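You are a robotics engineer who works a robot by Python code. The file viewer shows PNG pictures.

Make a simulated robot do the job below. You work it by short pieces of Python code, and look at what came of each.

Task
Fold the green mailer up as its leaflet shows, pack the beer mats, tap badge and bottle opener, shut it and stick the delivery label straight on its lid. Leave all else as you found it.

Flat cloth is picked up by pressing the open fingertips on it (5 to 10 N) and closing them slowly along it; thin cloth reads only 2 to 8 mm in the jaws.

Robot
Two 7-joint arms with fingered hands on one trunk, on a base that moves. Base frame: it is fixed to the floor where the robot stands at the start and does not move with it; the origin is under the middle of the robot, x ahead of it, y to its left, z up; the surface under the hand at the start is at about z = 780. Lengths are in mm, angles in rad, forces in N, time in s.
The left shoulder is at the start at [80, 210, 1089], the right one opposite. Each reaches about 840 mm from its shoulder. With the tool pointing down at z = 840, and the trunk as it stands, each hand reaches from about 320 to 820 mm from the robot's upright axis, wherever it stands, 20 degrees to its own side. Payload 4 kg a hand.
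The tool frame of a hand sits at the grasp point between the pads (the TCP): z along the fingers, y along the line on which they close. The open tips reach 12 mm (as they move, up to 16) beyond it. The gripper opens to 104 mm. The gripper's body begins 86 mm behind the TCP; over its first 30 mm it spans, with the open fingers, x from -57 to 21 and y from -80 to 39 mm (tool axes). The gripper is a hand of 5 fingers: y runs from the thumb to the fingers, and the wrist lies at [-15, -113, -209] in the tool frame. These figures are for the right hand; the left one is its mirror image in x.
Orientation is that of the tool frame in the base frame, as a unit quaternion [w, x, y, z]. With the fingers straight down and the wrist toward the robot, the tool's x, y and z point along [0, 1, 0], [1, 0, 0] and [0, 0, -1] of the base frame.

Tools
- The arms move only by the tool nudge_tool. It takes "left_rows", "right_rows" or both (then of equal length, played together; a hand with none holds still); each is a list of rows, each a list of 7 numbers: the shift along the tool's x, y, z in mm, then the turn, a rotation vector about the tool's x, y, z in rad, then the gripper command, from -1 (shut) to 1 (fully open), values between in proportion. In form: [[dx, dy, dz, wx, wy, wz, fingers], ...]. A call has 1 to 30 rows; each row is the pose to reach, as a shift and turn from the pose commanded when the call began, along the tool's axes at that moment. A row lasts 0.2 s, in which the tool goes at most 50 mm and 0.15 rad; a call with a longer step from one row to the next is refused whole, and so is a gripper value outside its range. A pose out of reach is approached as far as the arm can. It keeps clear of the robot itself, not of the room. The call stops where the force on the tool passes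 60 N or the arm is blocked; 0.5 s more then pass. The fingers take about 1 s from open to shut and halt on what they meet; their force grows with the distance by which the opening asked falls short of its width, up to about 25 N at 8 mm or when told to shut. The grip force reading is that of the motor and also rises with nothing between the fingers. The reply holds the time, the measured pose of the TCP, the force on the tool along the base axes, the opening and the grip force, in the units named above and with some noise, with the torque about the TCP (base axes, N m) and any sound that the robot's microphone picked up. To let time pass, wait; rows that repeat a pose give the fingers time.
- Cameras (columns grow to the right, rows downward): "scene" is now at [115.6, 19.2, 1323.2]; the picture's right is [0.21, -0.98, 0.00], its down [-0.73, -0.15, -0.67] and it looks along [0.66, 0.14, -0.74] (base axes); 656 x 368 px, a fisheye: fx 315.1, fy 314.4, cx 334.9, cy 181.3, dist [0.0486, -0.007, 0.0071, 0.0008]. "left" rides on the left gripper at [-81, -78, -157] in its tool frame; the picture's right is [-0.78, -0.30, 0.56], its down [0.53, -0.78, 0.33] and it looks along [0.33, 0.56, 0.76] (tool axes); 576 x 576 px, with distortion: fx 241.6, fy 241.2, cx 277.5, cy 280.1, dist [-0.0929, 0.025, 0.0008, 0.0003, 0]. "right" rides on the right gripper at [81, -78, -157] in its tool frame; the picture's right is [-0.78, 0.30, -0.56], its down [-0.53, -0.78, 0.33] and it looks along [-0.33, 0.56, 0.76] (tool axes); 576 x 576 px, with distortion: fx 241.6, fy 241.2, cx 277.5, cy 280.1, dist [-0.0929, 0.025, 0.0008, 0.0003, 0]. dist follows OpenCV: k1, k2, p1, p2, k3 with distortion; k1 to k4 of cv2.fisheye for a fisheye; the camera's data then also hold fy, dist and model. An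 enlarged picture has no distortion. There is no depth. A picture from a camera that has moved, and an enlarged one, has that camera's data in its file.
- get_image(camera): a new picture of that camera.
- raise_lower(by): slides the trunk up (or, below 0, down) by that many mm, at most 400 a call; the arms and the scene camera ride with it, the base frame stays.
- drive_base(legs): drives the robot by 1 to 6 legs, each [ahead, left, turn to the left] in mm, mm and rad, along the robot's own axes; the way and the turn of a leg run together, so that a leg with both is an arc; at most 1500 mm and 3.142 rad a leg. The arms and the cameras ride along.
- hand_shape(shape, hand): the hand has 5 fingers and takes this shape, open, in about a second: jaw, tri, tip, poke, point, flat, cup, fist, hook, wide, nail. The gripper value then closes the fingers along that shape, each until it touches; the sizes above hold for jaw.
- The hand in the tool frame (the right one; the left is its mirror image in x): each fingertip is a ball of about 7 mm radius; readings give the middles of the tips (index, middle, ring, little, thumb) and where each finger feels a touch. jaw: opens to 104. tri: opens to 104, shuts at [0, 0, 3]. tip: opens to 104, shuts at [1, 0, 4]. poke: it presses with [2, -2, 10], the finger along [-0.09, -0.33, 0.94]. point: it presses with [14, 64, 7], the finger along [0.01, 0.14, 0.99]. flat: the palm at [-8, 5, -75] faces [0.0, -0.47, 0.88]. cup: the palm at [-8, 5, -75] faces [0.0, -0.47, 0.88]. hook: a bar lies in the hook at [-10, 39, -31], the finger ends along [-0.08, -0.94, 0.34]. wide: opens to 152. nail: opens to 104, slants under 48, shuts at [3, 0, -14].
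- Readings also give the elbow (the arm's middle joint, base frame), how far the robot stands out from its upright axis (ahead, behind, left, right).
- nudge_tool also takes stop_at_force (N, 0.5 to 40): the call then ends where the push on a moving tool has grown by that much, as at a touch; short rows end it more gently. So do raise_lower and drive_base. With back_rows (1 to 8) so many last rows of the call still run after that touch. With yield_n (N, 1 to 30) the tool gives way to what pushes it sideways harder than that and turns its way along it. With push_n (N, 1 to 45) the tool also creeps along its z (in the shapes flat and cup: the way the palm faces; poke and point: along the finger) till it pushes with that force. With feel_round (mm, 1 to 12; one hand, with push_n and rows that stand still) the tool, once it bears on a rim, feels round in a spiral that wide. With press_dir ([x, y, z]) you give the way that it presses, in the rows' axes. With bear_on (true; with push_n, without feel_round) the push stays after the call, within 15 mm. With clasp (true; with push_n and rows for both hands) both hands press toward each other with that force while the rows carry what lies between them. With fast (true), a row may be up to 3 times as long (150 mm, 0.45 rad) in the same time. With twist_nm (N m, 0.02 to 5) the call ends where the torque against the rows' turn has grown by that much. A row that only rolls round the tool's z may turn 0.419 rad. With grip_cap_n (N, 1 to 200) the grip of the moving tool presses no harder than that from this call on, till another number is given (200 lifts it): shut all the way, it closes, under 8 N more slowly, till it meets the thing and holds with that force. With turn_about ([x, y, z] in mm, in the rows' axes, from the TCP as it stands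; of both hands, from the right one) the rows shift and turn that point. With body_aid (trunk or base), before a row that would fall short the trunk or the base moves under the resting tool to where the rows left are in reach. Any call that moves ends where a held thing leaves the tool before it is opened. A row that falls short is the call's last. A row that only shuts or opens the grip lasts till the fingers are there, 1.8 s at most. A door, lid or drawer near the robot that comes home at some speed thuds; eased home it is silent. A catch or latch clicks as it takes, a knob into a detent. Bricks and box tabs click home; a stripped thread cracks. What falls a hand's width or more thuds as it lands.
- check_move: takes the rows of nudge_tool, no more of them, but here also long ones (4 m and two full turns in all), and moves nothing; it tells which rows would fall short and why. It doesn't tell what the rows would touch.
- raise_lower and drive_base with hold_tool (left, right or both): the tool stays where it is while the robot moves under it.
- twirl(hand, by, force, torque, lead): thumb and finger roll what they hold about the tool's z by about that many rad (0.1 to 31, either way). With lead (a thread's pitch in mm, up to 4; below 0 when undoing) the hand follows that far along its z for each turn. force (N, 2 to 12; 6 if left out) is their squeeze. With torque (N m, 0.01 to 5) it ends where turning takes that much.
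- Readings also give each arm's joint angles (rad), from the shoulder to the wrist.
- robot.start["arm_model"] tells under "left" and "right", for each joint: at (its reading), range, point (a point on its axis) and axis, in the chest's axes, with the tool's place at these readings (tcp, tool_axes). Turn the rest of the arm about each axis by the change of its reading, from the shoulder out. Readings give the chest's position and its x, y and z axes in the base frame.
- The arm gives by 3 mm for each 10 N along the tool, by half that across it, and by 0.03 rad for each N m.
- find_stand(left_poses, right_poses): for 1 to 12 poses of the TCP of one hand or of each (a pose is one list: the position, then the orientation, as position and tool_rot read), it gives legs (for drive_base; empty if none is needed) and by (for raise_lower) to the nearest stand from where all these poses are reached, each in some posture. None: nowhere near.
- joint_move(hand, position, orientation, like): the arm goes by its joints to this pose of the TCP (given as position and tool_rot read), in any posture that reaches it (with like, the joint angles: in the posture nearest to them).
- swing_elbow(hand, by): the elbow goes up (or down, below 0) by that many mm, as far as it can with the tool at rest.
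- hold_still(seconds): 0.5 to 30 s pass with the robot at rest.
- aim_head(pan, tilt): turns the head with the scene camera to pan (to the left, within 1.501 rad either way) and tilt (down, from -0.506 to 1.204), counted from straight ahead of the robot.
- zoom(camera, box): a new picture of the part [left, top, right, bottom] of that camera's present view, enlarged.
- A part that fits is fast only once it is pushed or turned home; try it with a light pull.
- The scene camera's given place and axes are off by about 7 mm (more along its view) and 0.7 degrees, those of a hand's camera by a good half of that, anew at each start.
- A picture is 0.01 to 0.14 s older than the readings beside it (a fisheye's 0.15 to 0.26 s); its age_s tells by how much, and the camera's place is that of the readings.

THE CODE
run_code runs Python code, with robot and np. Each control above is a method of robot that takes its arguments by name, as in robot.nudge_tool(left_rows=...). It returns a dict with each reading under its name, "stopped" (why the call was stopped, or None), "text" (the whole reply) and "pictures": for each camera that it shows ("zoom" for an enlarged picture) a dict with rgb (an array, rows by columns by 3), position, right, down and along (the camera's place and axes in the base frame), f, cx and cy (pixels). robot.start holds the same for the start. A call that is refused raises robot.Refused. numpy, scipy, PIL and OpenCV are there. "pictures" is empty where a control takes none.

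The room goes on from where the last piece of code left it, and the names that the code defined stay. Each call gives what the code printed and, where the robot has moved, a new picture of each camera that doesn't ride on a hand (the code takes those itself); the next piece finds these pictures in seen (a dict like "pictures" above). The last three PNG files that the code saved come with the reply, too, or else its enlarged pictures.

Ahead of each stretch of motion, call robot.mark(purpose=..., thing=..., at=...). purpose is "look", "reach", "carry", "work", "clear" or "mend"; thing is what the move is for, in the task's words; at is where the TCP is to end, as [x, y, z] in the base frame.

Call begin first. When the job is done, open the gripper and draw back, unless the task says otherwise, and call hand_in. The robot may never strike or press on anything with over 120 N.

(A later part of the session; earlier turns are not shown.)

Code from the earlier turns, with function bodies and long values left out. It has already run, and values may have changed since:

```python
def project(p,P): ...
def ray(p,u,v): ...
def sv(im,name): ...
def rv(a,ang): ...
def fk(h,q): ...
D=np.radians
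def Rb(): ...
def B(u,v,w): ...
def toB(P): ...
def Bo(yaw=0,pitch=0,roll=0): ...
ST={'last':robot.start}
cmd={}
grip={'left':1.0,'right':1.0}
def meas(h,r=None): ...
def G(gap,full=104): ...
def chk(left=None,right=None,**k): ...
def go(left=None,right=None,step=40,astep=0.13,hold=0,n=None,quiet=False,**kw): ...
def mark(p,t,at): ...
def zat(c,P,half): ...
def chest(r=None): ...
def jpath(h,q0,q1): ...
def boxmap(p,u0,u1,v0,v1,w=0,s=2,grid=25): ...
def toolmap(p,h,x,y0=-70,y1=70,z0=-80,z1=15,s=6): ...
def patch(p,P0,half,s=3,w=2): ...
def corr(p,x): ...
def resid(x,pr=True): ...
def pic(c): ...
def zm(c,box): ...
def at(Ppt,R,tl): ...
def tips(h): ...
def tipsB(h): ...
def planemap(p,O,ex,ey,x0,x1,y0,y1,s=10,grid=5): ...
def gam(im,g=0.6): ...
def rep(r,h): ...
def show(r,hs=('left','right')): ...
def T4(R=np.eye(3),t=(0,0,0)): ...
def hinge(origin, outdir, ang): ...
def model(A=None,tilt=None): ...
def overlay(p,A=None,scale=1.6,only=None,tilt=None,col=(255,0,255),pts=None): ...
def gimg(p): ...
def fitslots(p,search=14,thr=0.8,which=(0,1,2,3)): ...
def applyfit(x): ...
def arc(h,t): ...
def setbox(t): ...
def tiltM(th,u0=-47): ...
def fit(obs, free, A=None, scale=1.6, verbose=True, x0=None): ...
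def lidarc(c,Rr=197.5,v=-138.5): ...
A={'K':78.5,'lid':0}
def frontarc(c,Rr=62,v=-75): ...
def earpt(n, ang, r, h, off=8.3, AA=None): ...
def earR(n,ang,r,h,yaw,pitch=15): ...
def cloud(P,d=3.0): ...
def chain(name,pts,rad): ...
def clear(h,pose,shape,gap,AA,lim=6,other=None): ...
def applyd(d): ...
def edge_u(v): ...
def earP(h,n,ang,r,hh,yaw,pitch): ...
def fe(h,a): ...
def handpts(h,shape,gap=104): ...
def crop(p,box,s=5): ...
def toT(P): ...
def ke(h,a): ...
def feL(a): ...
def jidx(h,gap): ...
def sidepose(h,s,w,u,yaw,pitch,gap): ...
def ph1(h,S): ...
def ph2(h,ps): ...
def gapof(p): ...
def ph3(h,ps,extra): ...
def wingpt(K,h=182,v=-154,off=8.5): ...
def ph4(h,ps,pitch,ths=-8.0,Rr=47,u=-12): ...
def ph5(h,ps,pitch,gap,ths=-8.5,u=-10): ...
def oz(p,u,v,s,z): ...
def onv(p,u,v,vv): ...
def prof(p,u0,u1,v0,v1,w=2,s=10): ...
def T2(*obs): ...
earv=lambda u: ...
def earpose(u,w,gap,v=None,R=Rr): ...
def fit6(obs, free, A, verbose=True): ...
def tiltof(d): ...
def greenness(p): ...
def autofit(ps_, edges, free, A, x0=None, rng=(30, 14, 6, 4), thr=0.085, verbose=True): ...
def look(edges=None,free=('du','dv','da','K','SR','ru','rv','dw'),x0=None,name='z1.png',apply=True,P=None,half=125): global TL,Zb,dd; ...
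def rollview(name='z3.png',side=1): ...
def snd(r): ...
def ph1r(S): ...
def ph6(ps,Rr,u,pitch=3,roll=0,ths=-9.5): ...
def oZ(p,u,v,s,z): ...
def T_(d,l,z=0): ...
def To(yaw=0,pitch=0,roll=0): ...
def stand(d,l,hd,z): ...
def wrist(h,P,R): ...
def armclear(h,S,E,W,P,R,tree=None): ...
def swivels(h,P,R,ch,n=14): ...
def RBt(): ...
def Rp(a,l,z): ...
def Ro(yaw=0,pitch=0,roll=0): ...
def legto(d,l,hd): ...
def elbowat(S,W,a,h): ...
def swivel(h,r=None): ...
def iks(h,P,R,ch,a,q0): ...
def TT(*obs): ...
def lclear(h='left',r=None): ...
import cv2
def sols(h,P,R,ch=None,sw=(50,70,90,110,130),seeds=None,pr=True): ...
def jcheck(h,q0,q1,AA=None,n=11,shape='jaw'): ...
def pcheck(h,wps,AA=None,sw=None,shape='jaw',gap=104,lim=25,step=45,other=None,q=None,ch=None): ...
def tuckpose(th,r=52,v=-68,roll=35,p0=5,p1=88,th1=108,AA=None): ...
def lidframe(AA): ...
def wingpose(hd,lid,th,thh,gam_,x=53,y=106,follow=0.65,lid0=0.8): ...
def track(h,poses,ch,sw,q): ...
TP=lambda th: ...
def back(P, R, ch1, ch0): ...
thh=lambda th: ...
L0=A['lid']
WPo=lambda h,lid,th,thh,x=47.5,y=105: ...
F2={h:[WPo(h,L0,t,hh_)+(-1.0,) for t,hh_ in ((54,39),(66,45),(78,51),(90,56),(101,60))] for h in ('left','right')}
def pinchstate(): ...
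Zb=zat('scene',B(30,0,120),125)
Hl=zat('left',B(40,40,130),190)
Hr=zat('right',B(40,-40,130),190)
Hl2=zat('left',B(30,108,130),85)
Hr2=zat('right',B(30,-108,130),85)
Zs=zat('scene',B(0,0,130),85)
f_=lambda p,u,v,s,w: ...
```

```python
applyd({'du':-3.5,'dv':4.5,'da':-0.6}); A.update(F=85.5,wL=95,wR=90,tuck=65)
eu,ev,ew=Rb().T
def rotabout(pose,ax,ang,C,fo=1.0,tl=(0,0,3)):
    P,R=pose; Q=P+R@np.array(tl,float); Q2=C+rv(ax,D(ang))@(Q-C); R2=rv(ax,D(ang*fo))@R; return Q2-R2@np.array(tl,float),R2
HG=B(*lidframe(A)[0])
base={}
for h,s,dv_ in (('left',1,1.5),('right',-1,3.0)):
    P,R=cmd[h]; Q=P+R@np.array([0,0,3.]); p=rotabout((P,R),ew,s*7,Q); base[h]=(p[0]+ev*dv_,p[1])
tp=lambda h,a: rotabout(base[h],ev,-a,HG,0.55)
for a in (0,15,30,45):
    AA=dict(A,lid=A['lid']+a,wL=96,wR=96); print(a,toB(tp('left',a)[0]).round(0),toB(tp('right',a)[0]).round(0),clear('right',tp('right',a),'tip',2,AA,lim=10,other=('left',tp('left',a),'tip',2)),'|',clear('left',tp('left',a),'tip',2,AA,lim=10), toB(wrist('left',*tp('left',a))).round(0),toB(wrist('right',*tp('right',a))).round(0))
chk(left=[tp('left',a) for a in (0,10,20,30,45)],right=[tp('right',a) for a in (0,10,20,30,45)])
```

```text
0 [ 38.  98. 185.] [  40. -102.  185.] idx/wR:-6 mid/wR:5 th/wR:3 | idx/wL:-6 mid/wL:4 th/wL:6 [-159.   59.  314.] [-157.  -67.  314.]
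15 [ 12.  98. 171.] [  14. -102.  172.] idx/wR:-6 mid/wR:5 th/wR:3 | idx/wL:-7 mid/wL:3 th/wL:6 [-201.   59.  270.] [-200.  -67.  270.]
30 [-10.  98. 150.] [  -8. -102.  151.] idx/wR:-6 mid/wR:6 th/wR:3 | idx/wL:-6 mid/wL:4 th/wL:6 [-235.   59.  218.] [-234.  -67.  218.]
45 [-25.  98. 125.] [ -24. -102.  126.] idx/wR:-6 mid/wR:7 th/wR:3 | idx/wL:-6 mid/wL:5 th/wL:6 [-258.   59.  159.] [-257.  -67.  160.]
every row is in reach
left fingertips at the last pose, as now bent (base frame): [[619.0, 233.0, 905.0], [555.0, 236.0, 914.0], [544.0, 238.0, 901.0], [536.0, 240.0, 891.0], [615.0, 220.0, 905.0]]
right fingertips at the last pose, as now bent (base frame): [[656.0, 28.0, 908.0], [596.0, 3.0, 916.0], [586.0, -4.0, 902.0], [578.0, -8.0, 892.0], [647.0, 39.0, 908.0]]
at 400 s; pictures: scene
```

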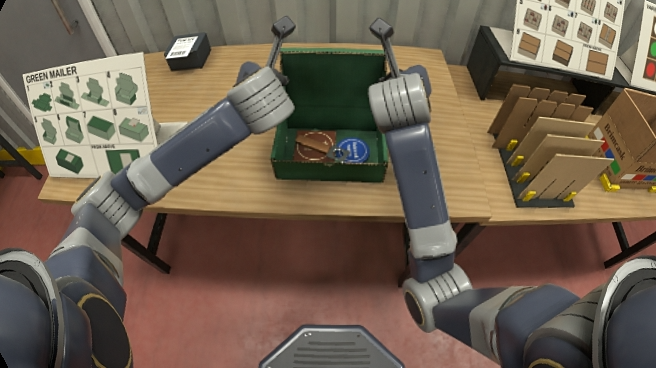

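```python
for h,s,dv_ in (('left',1,1.0),('right',-1,3.5)):
    P,R=cmd[h]; Q=P+R@np.array([0,0,3.]); p=rotabout((P,R),ew,s*6,Q); base[h]=(p[0]+ev*dv_,p[1])
mark('work','lid of the green mailer',tp('left',45)[0])
r=go(left=[tp('left',a) for a in (0,3,8)],right=[tp('right',a) for a in (0,3,8)],n=4,hold=1)
def gz(p,s=1.3,g=0.65): return cv2.resize((255*(np.asarray(p['rgb'])/255.)**g).astype(np.uint8),None,fx=s,fy=s,interpolation=cv2.INTER_CUBIC)
Hl2=zat('left',B(20,108,130),85); Hr2=zat('right',B(20,-108,130),85); sv(np.hstack([gz(Hl2),gz(Hr2)]),'a.png')
Zs=zat('scene',B(0,0,130),85); sv(gz(Zs,1.6),'b.png'); A['lid']+=8; pinchstate()
```

```text
t 401.6 stopped: 
  left B [ 25.84 100.89 178.6 ] F_B [-0.34  7.35 -0.2 ] T [-0.02, 0.14, 0.29] gap 3.0 gf 12.3 elbow [325. 413. 977.] q [ 0.48  0.97 -1.38  1.81 -0.08 -1.68  2.43]
   touch [[-8.4, 2.7, 6.4], None, None, None, [-2.1, -8.1, -6.8]] meanF None idx,thumb [ 34.06 103.29 181.62] [ 26.05  92.35 179.48] []
  right B [  24.9  -105.38  179.9 ] F_B [-0.72 -6.97  0.3 ] T [-0.08, -0.04, -0.26] gap 0.1 gf 12.1 elbow [ 316. -107.  869.] q [-0.39  0.44 -0.09  1.81 -0.71 -1.43  1.78]
   touch [[5.0, 3.2, 5.2], None, None, None, [2.6, -6.0, -5.0]] meanF None idx,thumb [  32.04 -107.94  178.97] [ 26.23 -96.46 181.11] []
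left [ 30.05  97.82 180.55] y 107.7 n 38.9 o -10.2 x 40.2 th 104.7
right [  29.13 -102.2   180.04] y 107.3 n 39.9 o -5.8 x 40.3 th 98.3
at 402 s; pictures: scene, a.png, b.png
```

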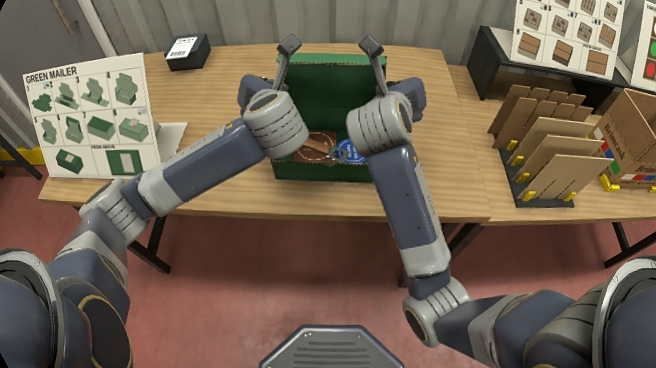

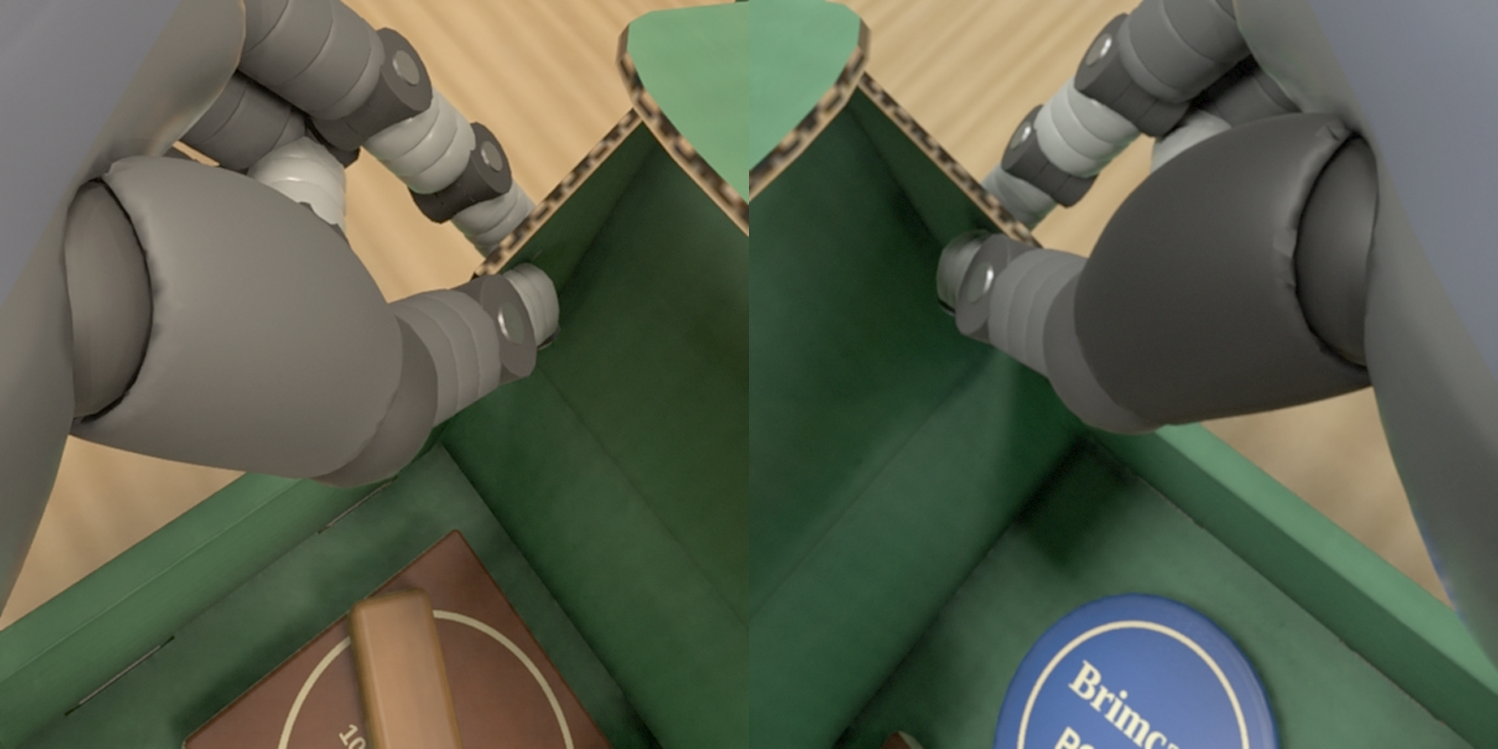

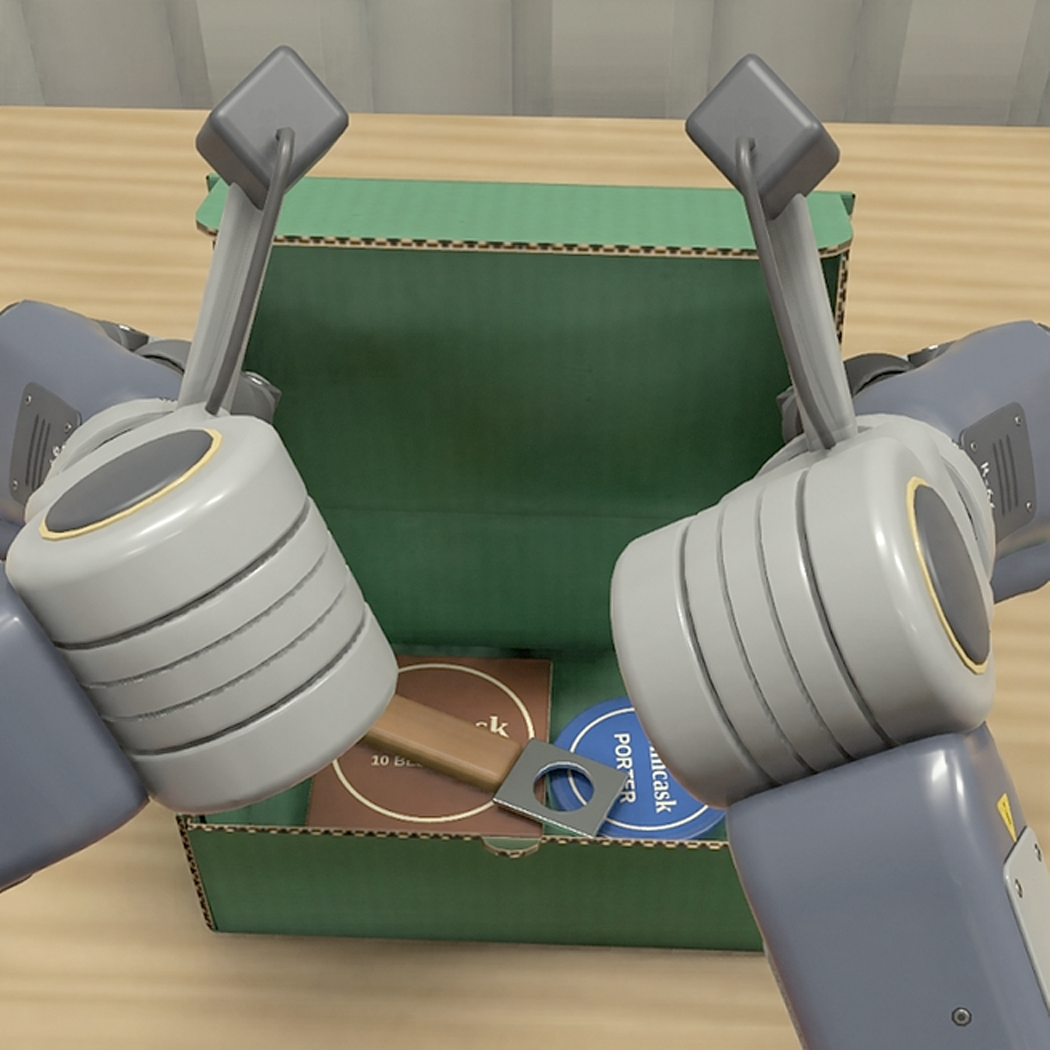

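```python
def lidplane(p,u,v,s,x0,y0,x1,y1):
    # intersect the pixel ray with the plane (parallel to v) through the wing edge (x0,y0)-(x1,y1) at 90 deg
    h,ey,en=lidframe(A); a=B(*(h+y0*ey+x0*en)); b=B(*(h+y1*ey+x1*en)); n=np.cross(b-a,ev); d=ray(p,(u+.5)/s-.5,(v+.5)/s-.5)
    d=d[1] if isinstance(d,tuple) else d
    o=np.array(p['position']); Q=toB(o+d*((a-o)@n)/(d@n)); q=Q-h; return np.array([q@en,q@ey,Q[1]]).round(1)
E_=(0,142,65.5,119)
print('Lcam wing',lidplane(Hl2,635,113,1.3,*E_),lidplane(Hl2,480,272,1.3,*E_),'wall in',f_(Hl2,0,688,1.3,80),f_(Hl2,330,488,1.3,80))
print('Rcam wing',lidplane(Hr2,117,78,1.3,*E_),lidplane(Hr2,288,244,1.3,*E_),'wall in',f_(Hr2,405,432,1.3,80),f_(Hr2,749,706,1.3,80))
print('scene R',lidplane(Zs,845,255,1.6,*E_),lidplane(Zs,838,355,1.6,*E_),'L',lidplane(Zs,216,243,1.6,*E_),'lid corners',lidplane(Zs,208,176,1.6,0,142,0,100),lidplane(Zs,856,193,1.6,0,142,0,100))
print('front bottom',f_(Zs,212,930,1.6,1),f_(Zs,750,950,1.6,1), 'notch',f_(Zs,510,852,1.6,67))
```

```text
Lcam wing [ 16.4 136.2  98.6] [ 52.6 123.5  93.9] wall in [-66.4 106.3  80. ] [ 12.  101.1  80. ]
Rcam wing [  12.6  137.6 -104.1] [  53.6  123.2 -101.5] wall in [  24.  -109.6   80. ] [ -69.5 -107.1   80. ]
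scene R [   7.6  139.3 -103. ] [  40.6  127.7 -101.2] L [  9.7 138.6 105.9] lid corners [  0.  157.1 106.7] [   0.   157.8 -104. ]
front bottom [-77.8 120.5   1. ] [-78.6 -90.4   1. ] notch [-83.2   2.8  67. ]
at 402 s; pictures: none, as the robot has not moved
```

```python
sh=lambda p,d:(p[0]+ev*d,p[1])
r=go(left=[sh(tp('left',a),d) for a,d in ((12,2),(18,2.5),(28,2.5))],right=[sh(tp('right',a),d) for a,d in ((12,2),(18,2.5),(28,2.5))],n=6,hold=2); A['lid']+=20
Hl2=zat('left',B(10,108,110),110); Hr2=zat('right',B(10,-108,110),110); sv(np.hstack([gz(Hl2),gz(Hr2)]),'a.png')
Zs=zat('scene',B(0,0,110),95); sv(gz(Zs,1.6),'b.png'); pinchstate()
```

```text
t 403.3 stopped: 
  left B [ -7.19 101.44 155.6 ] F_B [1.02 5.1  5.1 ] T [0.02, -0.1, 0.19] gap 1.7 gf 11.8 elbow [284. 420. 949.] q [ 0.63  0.83 -1.66  1.89 -0.43 -1.61  2.63]
   touch [[-3.1, 2.3, 4.6], None, None, None, [0.7, -7.2, -5.7]] meanF [0.68 5.   4.35] idx,thumb [ -1.01 105.42 155.91] [ -8.69  94.8  154.44] []
  right B [  -5.69 -103.5   156.1 ] F_B [-1.26 -6.58  1.1 ] T [0.03, -0.14, -0.27] gap 0.1 gf 12.1 elbow [ 253. -148.  851.] q [-0.42  0.18 -0.15  1.87 -0.94 -1.2   2.07]
   touch [[5.0, 4.8, 5.9], None, None, None, [0.2, -5.7, -3.6]] meanF [-1.6  -5.78  1.12] idx,thumb [   2.31 -107.76  157.26] [ -5.56 -94.04 156.45] []
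left [ -4.85 100.11 155.18] y 107.3 n 42.3 o -7.9 x 43.0 th 100.6
right [  -1.63 -100.9   156.86] y 107.4 n 38.7 o -7.1 x 39.3 th 100.4
at 403 s; pictures: scene, a.png, b.png
```

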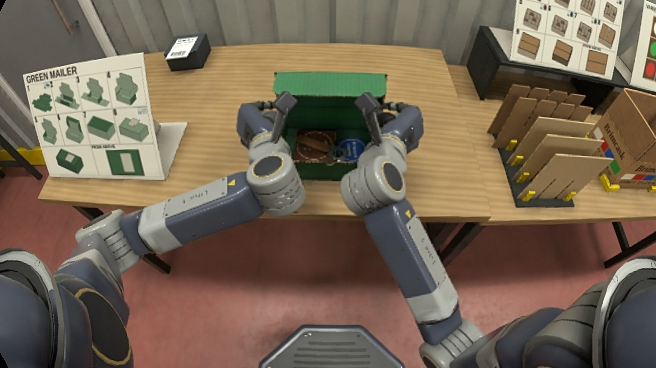

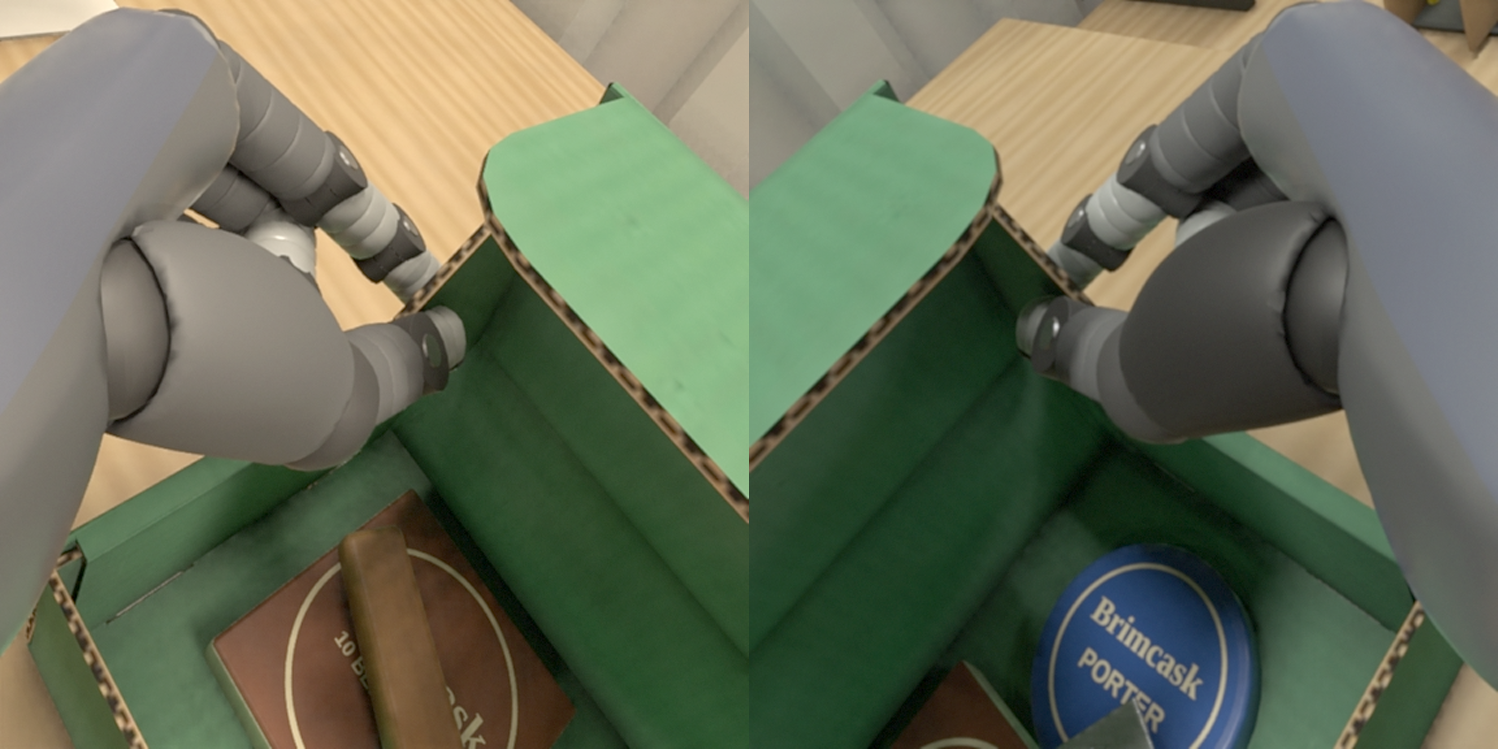

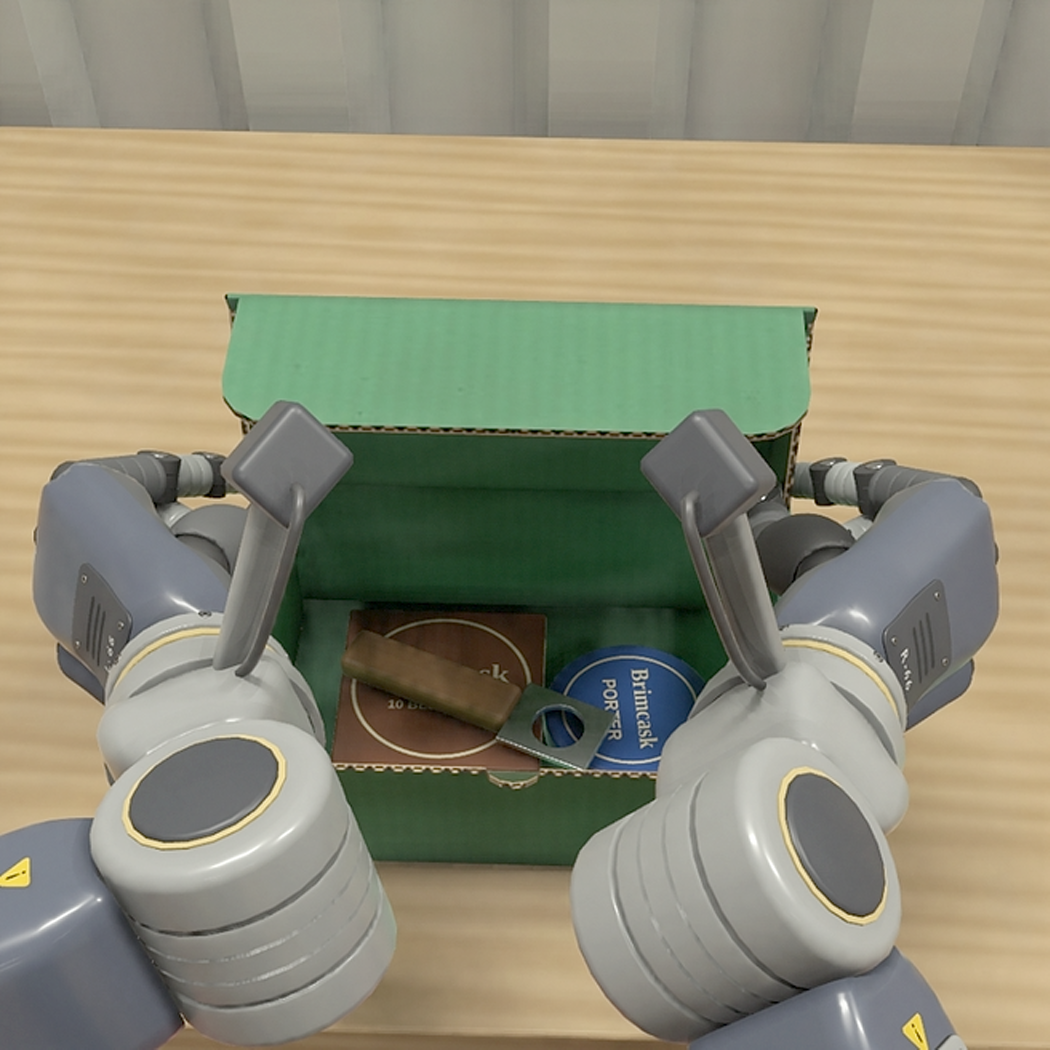

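```python
r=go(left=[sh(tp('left',a),2.5) for a in (37,47)],right=[sh(tp('right',a),2.5) for a in (37,47)],n=6,hold=2); A['lid']+=19
Hl2=zat('left',B(0,100,100),140); Hr2=zat('right',B(0,-100,100),140); sv(np.hstack([gz(Hl2),gz(Hr2)]),'a.png')
Zs=zat('scene',B(0,0,110),95); sv(gz(Zs,1.6),'b.png'); pinchstate(); sv(overlay(Zs,dict(A,wL=95,wR=95),1.5),'c.png')
```

```text
t 405.0 stopped: 
  left B [-27.53 103.39 123.3 ] F_B [-0.39  7.05 -0.9 ] T [-0.06, -0.07, 0.29] gap 1.1 gf 12.2 elbow [225. 408. 909.] q [ 0.82  0.62 -1.88  1.82 -0.84 -1.46  2.79]
   touch [[-7.1, 3.2, 5.9], None, None, None, [0.2, -9.4, -6.5]] meanF [-0.05  6.44 -1.03] idx,thumb [-20.23 106.42 129.63] [-28.88  93.09 121.97] []
  right B [ -25.54 -101.63  126.9 ] F_B [-0.33 -5.82  6.5 ] T [0.02, -0.12, -0.27] gap 0.1 gf 12.0 elbow [ 206. -181.  851.] q [-0.44  0.   -0.18  1.79 -1.26 -1.01  2.47]
   touch [[3.6, 3.4, 6.2], None, None, None, [-1.1, -5.6, -4.4]] meanF [-0.72 -5.81  4.95] idx,thumb [ -18.53 -105.84  127.38] [-26.08 -92.   125.79] []
left [-24.56  99.75 125.8 ] y 108.6 n 39.8 o -8.2 x 40.7 th 101.7
right [-22.31 -98.92 126.58] y 107.6 n 37.7 o -9.1 x 38.8 th 103.5
at 405 s; pictures: scene, a.png, b.png, c.png
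```

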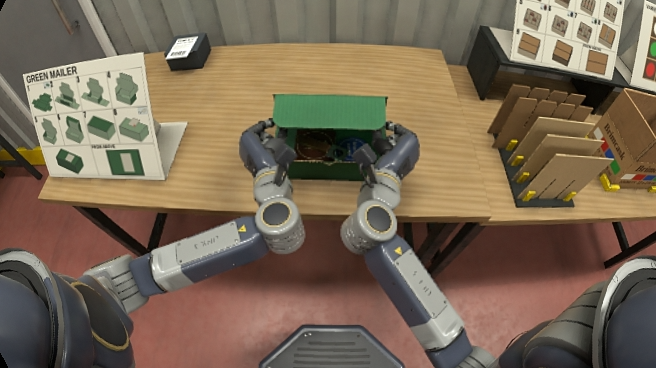

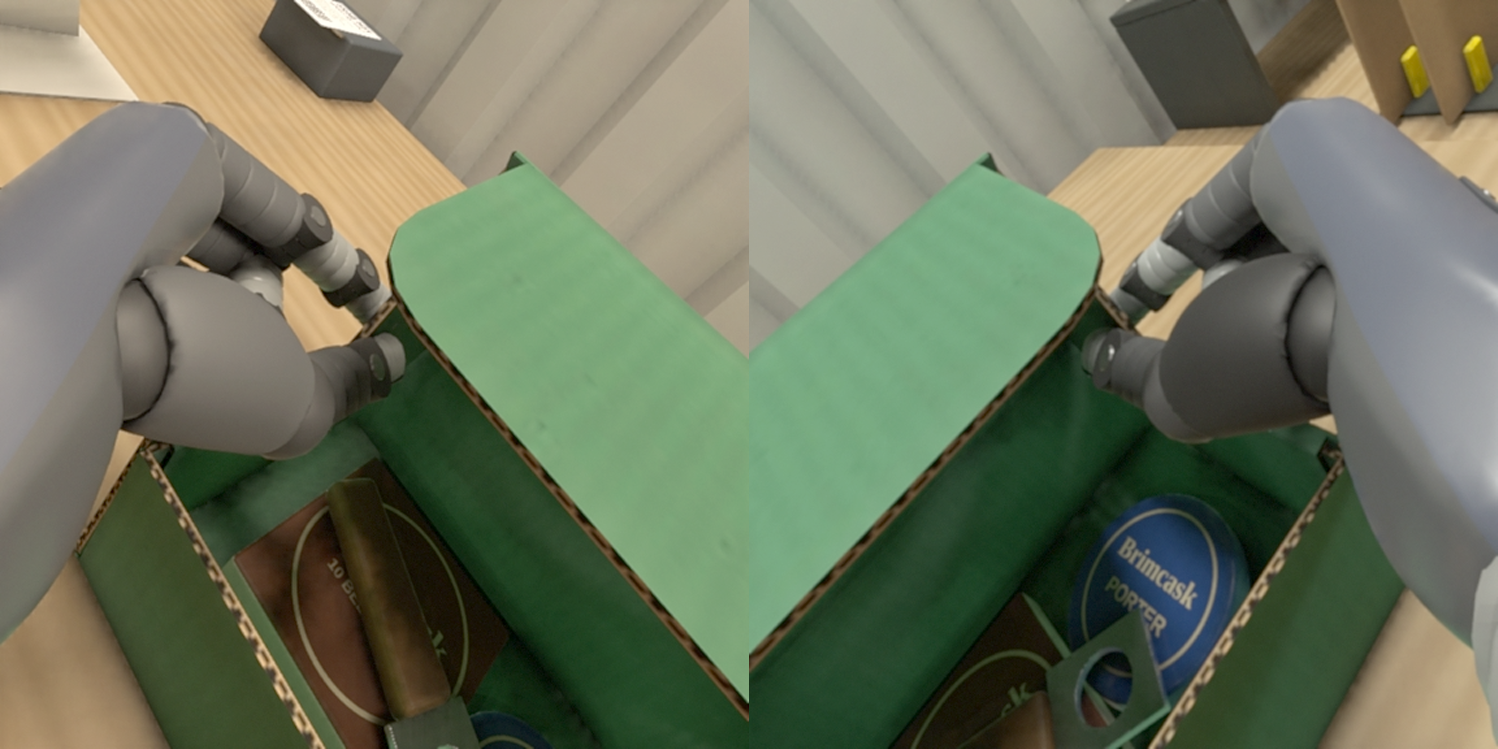

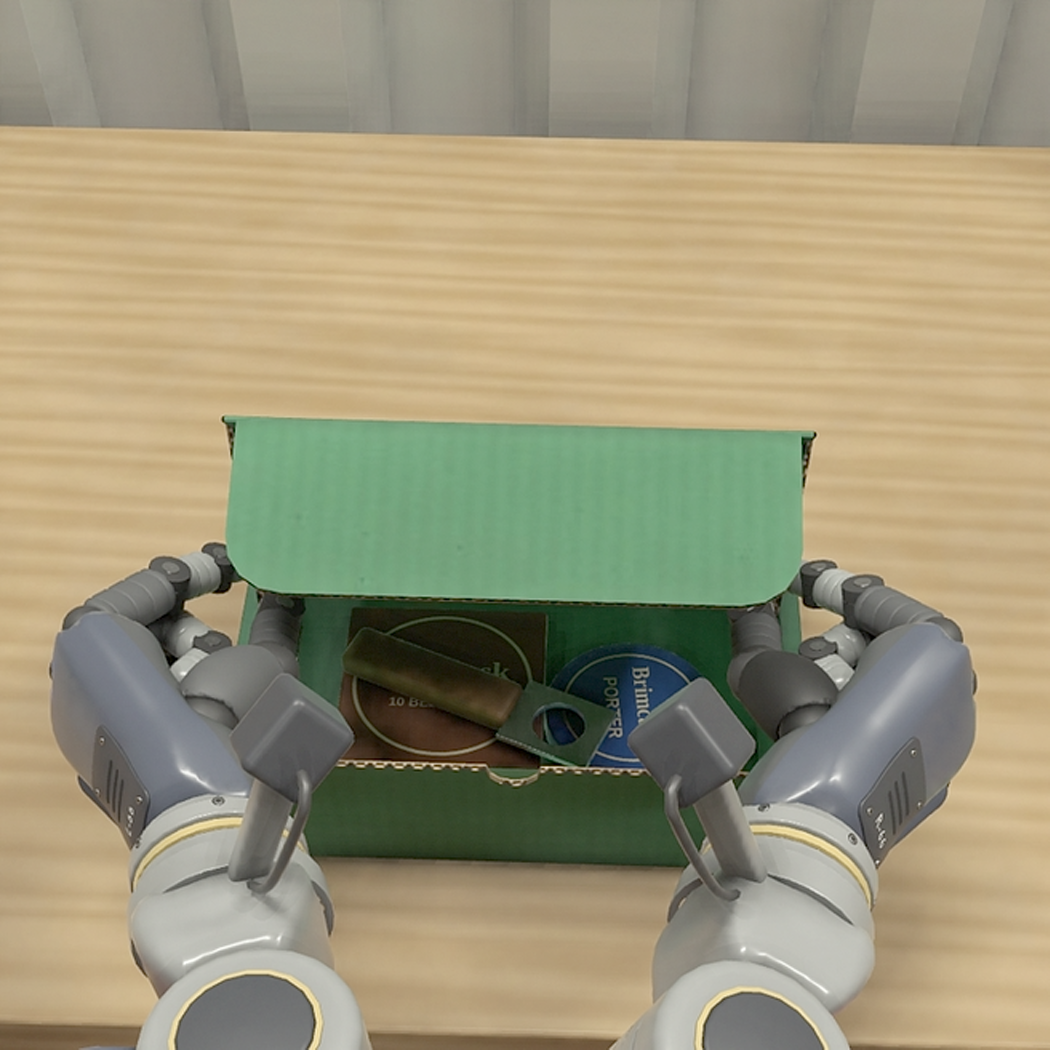

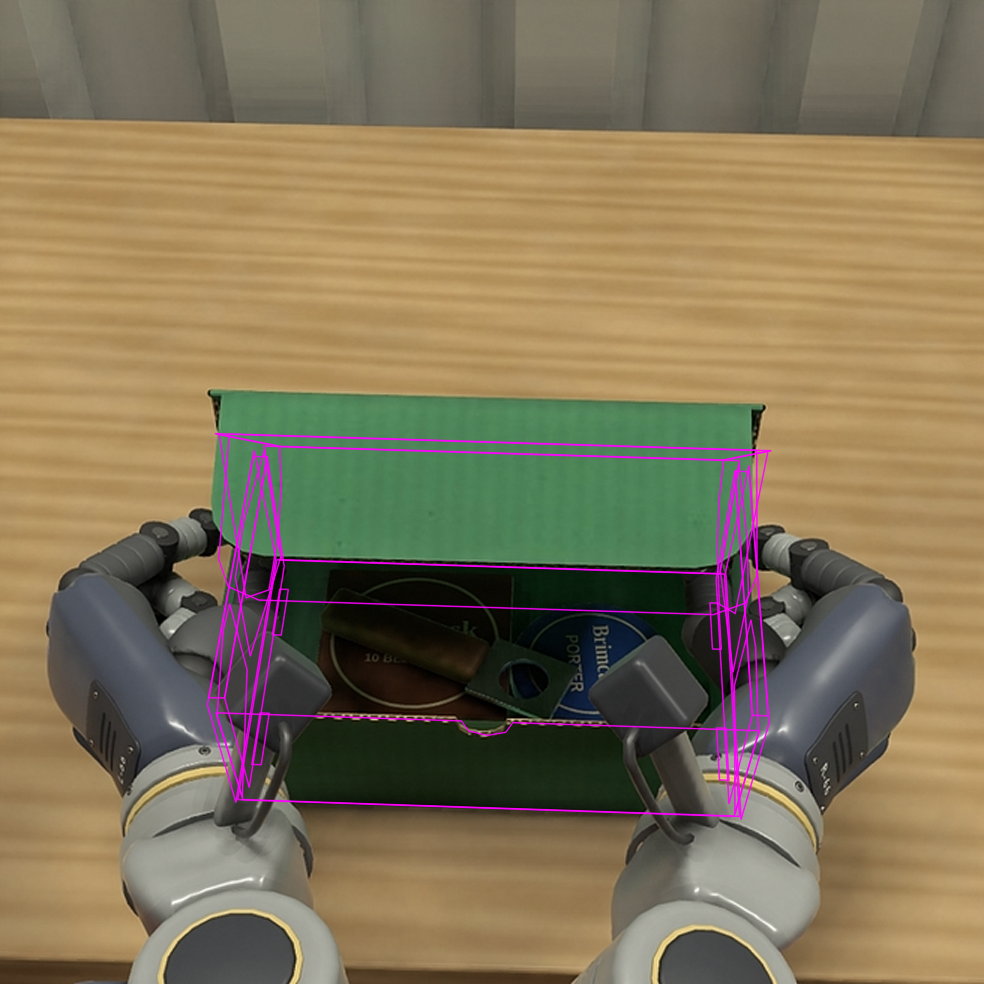

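```python
A.update(wL=92,wR=92)
ED_C=[('lid',1,2,2.5),('tuck',0,1,2.5,0.25,0.8),('tuck',6,7,2.5,0.2,0.75),('F',8,0,2,0.3,0.7)]
dd=autofit([Zs],ED_C,['du','dv','da','lid'],A,x0={'lid':42})
print('tuck tip',lidplane(Zs,520,601,1.6,0,149.5,68,149.5+31),lidplane(Zs,520,601,1.6,0,149.5,68,149.5+20))
applyd(dd)
for t in (60,64,68): 
    m=model(dict(A,tuck=t)); print(t,project(Zs,(m['tuck'][3]+m['tuck'][4])/2)*1.6)
sv(overlay(Zs,A,1.5),'c.png'); pinchstate(); print(A)
```

```text
{'du': 2.7, 'dv': 2.8, 'da': 0.3, 'lid': 43.9} n [33] of 33 med 0.12
tuck tip [ 45.8 170.4  -0.2] [ 46.1 163.1   0.1]
60 [511.32 590.79]
64 [511.53 597.78]
68 [511.77 603.82]
left [-26.75  97.1  125.8 ] y 106.4 n 50.2 o -10.9 x 51.4 th 102.2
right [ -25.54 -101.59  126.58] y 106.2 n 48.8 o -6.4 x 49.2 th 97.5
{'K': 86.8, 'lid': 43.9, 'F': 85.5, 'eFR': 88, 'eKR': 88, 'eFL': 85, 'eKL': 85, 'SL': 89, 's1L': 90, 's2L': 91, 'SR': 89, 's1R': 90, 's2R': 91, 'tuck': 65, 'wL': 92, 'wR': 92}
at 405 s; pictures: c.png
```

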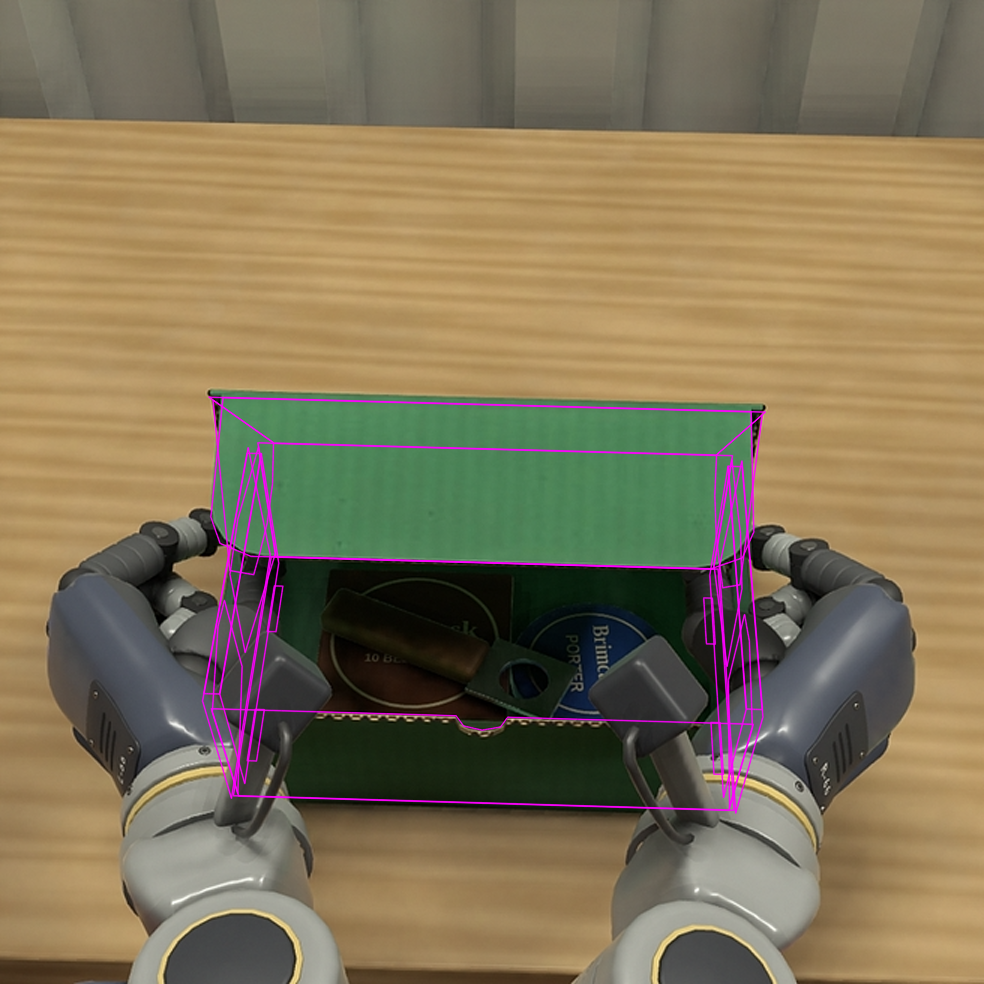

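```python
def lidpt(lid,y,v,off=9.5):
    h,ey,en=lidframe(dict(A,lid=lid)); C=h+y*ey-off*en; C[1]=v; return B(*C)
RL=Bo(-65,10)
def lpress(lid,y=62,v=45,off=9.5): return at(lidpt(lid,y,v,off),RL,(0,2,3)),RL
Pl,Rl=cmd['left']; Pr,Rr=cmd['right']; dB=lambda *a: Rb()@np.array(a,float)
Rl2=rv(ew,D(-12))@Rl
L1=[(Pl+dB(0,9,0),Rl,G(26))]; R1_=[(Pr+dB(0,-8,0),Rr,-1.0)]
L2=[(Pl+dB(-36,14,2),Rl,G(28)),(Pl+dB(-50,55,10),Rl2,G(24)),(B(-55,175,195),Bo(0,40,-35),G(10)),(B(0,125,225),Bo(-35,20,-15),G(0)),(B(45,55,180),RL,-1.0),lpress(A['lid'],off=22)+(-1.0,)]
pcheck('left',L1+L2,shape='tip',gap=26,lim=15,step=30,sw=140,other=('right',(Pr,Rr),'tip',2))
chk(left=L1+L2)
```

```text
[-29. 106. 121.] [ 0.93  0.54 -1.89  1.82 -0.9  -1.34  2.73] 1 [296, 290, 209] fa/lid 132 lit/F:14 lit/SL:13 lit/s1L:14 idx/wL:7 mid/wL:10 th/wL:11
[-57. 110. 123.] [ 1.04  0.55 -2.05  1.9  -0.93 -1.4   2.75] 1 [307, 302, 209] fa/lid 160 idx/wL:12
[-72. 131. 127.] [ 1.39  0.59 -2.25  2.01 -0.95 -1.17  2.73] 1 [356, 320, 190] fa/lid 179 
[-78. 153. 133.] [ 1.75  0.62 -2.35  2.07 -0.92 -0.78  2.62] 1 [418, 308, 168] fa/lid 198 
[-74. 158. 145.] [ 1.87  0.61 -2.28  2.08 -0.81 -0.53  2.34] 1 [439, 288, 162] fa/lid 201 
[-69. 162. 157.] [ 1.9   0.59 -2.16  2.07 -0.43 -0.33  1.84] 1 [442, 269, 157] fa/lid 205 
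[-65. 166. 169.] [ 1.86  0.58 -1.98  2.06  0.39 -0.27  0.93] 1 [435, 253, 154] fa/lid 211 
[-60. 170. 181.] [ 1.76  0.59 -1.77  2.03  1.   -0.38  0.25] 1 [420, 238, 154] fa/lid 218 
[-56. 174. 193.] [ 1.61  0.62 -1.55  1.99  1.26 -0.54 -0.08] 1 [397, 225, 156] fa/lid 227 
[-40. 162. 203.] [ 1.33  0.7  -1.27  1.91  1.27 -0.76 -0.08] 1 [349, 210, 163] fa/lid 221 
[-23. 146. 212.] [ 1.07  0.82 -1.06  1.8   1.3  -0.97 -0.09] 1 [302, 194, 174] fa/lid 215 
[ -6. 131. 222.] [ 0.85  0.95 -0.91  1.64  1.33 -1.16 -0.14] 0 [264, 178, 175] fa/lid 215 
[  9. 111. 216.] [ 0.7   1.02 -0.85  1.5   1.34 -1.25 -0.27] 0 [241, 168, 169] fa/lid 199 
[ 23.  90. 202.] [ 0.58  1.06 -0.82  1.37  1.34 -1.29 -0.43] 0 [227, 163, 166] fa/lid 175 th/lid:14 th/wL:14
[ 37.  68. 188.] [ 0.46  1.11 -0.8   1.23  1.33 -1.33 -0.59] 0 [217, 166, 174] fa/lid 152 
[ 48.  53. 169.] [ 0.37  1.12 -0.79  1.12  1.31 -1.34 -0.72] 0 [214, 169, 180] fa/lid 128 
[ 56.  47. 142.] [ 0.35  1.09 -0.8   1.06  1.3  -1.29 -0.77] 0 [214, 165, 174] fa/lid 105 th/lid:4
every row is in reach
left fingertips at the last pose, as now bent (base frame): [[703.0, 185.0, 918.0], [705.0, 209.0, 979.0], [716.0, 220.0, 986.0], [725.0, 229.0, 990.0], [699.0, 200.0, 917.0]]
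at 405 s; pictures: scene
```

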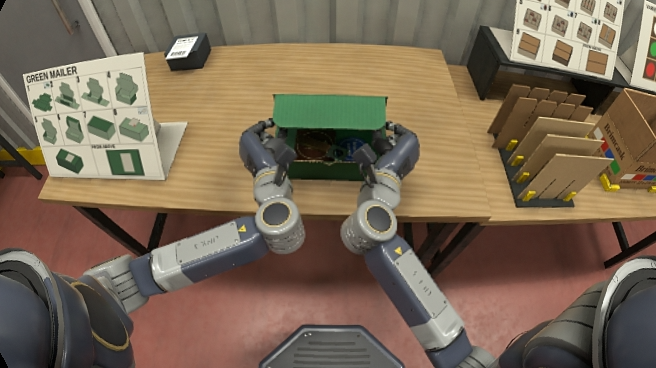

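```python
RL=Bo(-42,8)
L2=[(Pl+dB(-36,14,2),Rl,G(28)),(Pl+dB(-50,55,12),Rl2,G(24)),(B(-55,175,190),Bo(28,32,-25),G(10)),(B(0,135,232),Bo(-8,16,-10),G(0)),(B(50,60,190),RL,-1.0),lpress(A['lid'],off=24)+(-1.0,)]
pcheck('left',L1+L2,shape='tip',gap=20,lim=15,step=36,sw=140,other=('right',(Pr,Rr),'tip',2))
mark('clear','left lid wing',L2[1][0]); grip['left']=G(0)
r=go(left=L1,right=R1_,n=3,hold=1)
r=go(left=L2[:2],step=20)
Hl2=zat('left',B(0,100,100),140); Hr2=zat('right',B(0,-60,100),170); sv(np.hstack([gz(Hl2),gz(Hr2)]),'a.png')
Zs=zat('scene',B(0,0,110),95); dd=autofit([Zs],ED_C,['du','dv','da','lid'],A); applyd(dd); sv(overlay(Zs,A,1.5),'c.png')
```

```text
[-29. 106. 121.] [ 0.92  0.54 -1.89  1.82 -0.9  -1.34  2.73] 1 [295, 290, 210] fa/lid 132 lit/F:14 lit/SL:13 lit/s1L:14 idx/wL:4 mid/wL:10 th/wL:9
[-61. 111. 123.] [ 1.06  0.55 -2.07  1.91 -0.94 -1.41  2.75] 1 [309, 304, 209] fa/lid 164 idx/wL:11
[-75. 139. 130.] [ 1.52  0.6  -2.3   2.04 -0.95 -1.05  2.7 ] 1 [378, 321, 183] fa/lid 185 
[-76. 155. 140.] [ 1.7   0.62 -2.28  2.11 -0.81 -0.84  2.45] 1 [410, 312, 167] fa/lid 194 
[-71. 160. 152.] [ 1.63  0.61 -2.15  2.16 -0.62 -0.87  2.1 ] 1 [398, 314, 163] fa/lid 190 
[-66. 165. 165.] [ 1.52  0.61 -1.98  2.19 -0.45 -0.95  1.78] 1 [381, 316, 160] fa/lid 188 
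[-61. 170. 177.] [ 1.37  0.62 -1.79  2.21 -0.32 -1.06  1.5 ] 1 [356, 317, 159] fa/lid 187 
[-55. 175. 189.] [ 1.21  0.64 -1.6   2.22 -0.22 -1.18  1.25] 1 [330, 313, 160] fa/lid 188 
[-40. 164. 202.] [ 1.04  0.7  -1.32  2.16  0.1  -1.21  0.98] 1 [301, 294, 170] fa/lid 189 
[-23. 152. 214.] [ 0.88  0.81 -1.09  2.05  0.39 -1.28  0.76] 1 [272, 272, 182] fa/lid 194 
[ -7. 140. 227.] [ 0.74  0.93 -0.93  1.9   0.62 -1.35  0.57] 1 [248, 250, 195] fa/lid 202 
[  9. 121. 224.] [ 0.65  0.99 -0.87  1.76  0.76 -1.36  0.37] 1 [236, 234, 214] fa/lid 193 
[ 25.  97. 211.] [ 0.56  1.02 -0.85  1.61  0.85 -1.33  0.17] 0 [226, 220, 231] fa/lid 173 
[ 41.  73. 197.] [ 0.45  1.06 -0.82  1.45  0.93 -1.32 -0.05] 0 [217, 209, 229] fa/lid 153 
[ 52.  56. 176.] [ 0.38  1.07 -0.82  1.34  0.96 -1.29 -0.18] 0 [215, 204, 225] fa/lid 130 
[ 57.  47. 143.] [ 0.37  1.02 -0.85  1.3   0.93 -1.21 -0.2 ] 0 [216, 201, 221] fa/lid 99 th/lid:3
t 406.3 stopped: 
  left B [-29.45 105.37 122.3 ] F_B [-0.66 -0.9   0.2 ] T [-0.01, -0.01, -0.05] gap 32.1 gf 0.1 elbow [215. 409. 907.] q [ 0.88  0.61 -1.91  1.83 -0.85 -1.41  2.77]
   touch None meanF None idx,thumb [-17.86 125.65 125.77] [-34.26  84.29 119.01] []
  right B [ -28.93 -111.85  125.4 ] F_B [-0.39 -1.15  3.  ] T [0.06, -0.02, -0.08] gap 0.1 gf 11.9 elbow [ 206. -181.  850.] q [-0.43 -0.02 -0.16  1.81 -1.25 -0.98  2.46]
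   touch [[1.8, 0.8, 5.4], None, None, None, [-1.4, -5.4, 2.5]] meanF None idx,thumb [ -23.49 -114.58  126.57] [ -29.85 -102.33  123.23] []
t 407.8 stopped: 
  left B [-80.01 153.09 132.5 ] F_B [ 0.51  0.02 -1.4 ] T [-0.01, 0.0, -0.02] gap 23.3 gf 0.0 elbow [130. 485. 968.] q [ 1.38  0.88 -2.31  2.08 -0.87 -1.11  2.91]
   touch None meanF None idx,thumb [-66.35 166.5  134.27] [-88.34 134.79 127.95] []
{'du': 0.0, 'dv': 4.1, 'da': 0.2, 'lid': 45.9} n [33] of 33 med 0.08
at 408 s; pictures: scene, a.png, c.png
```

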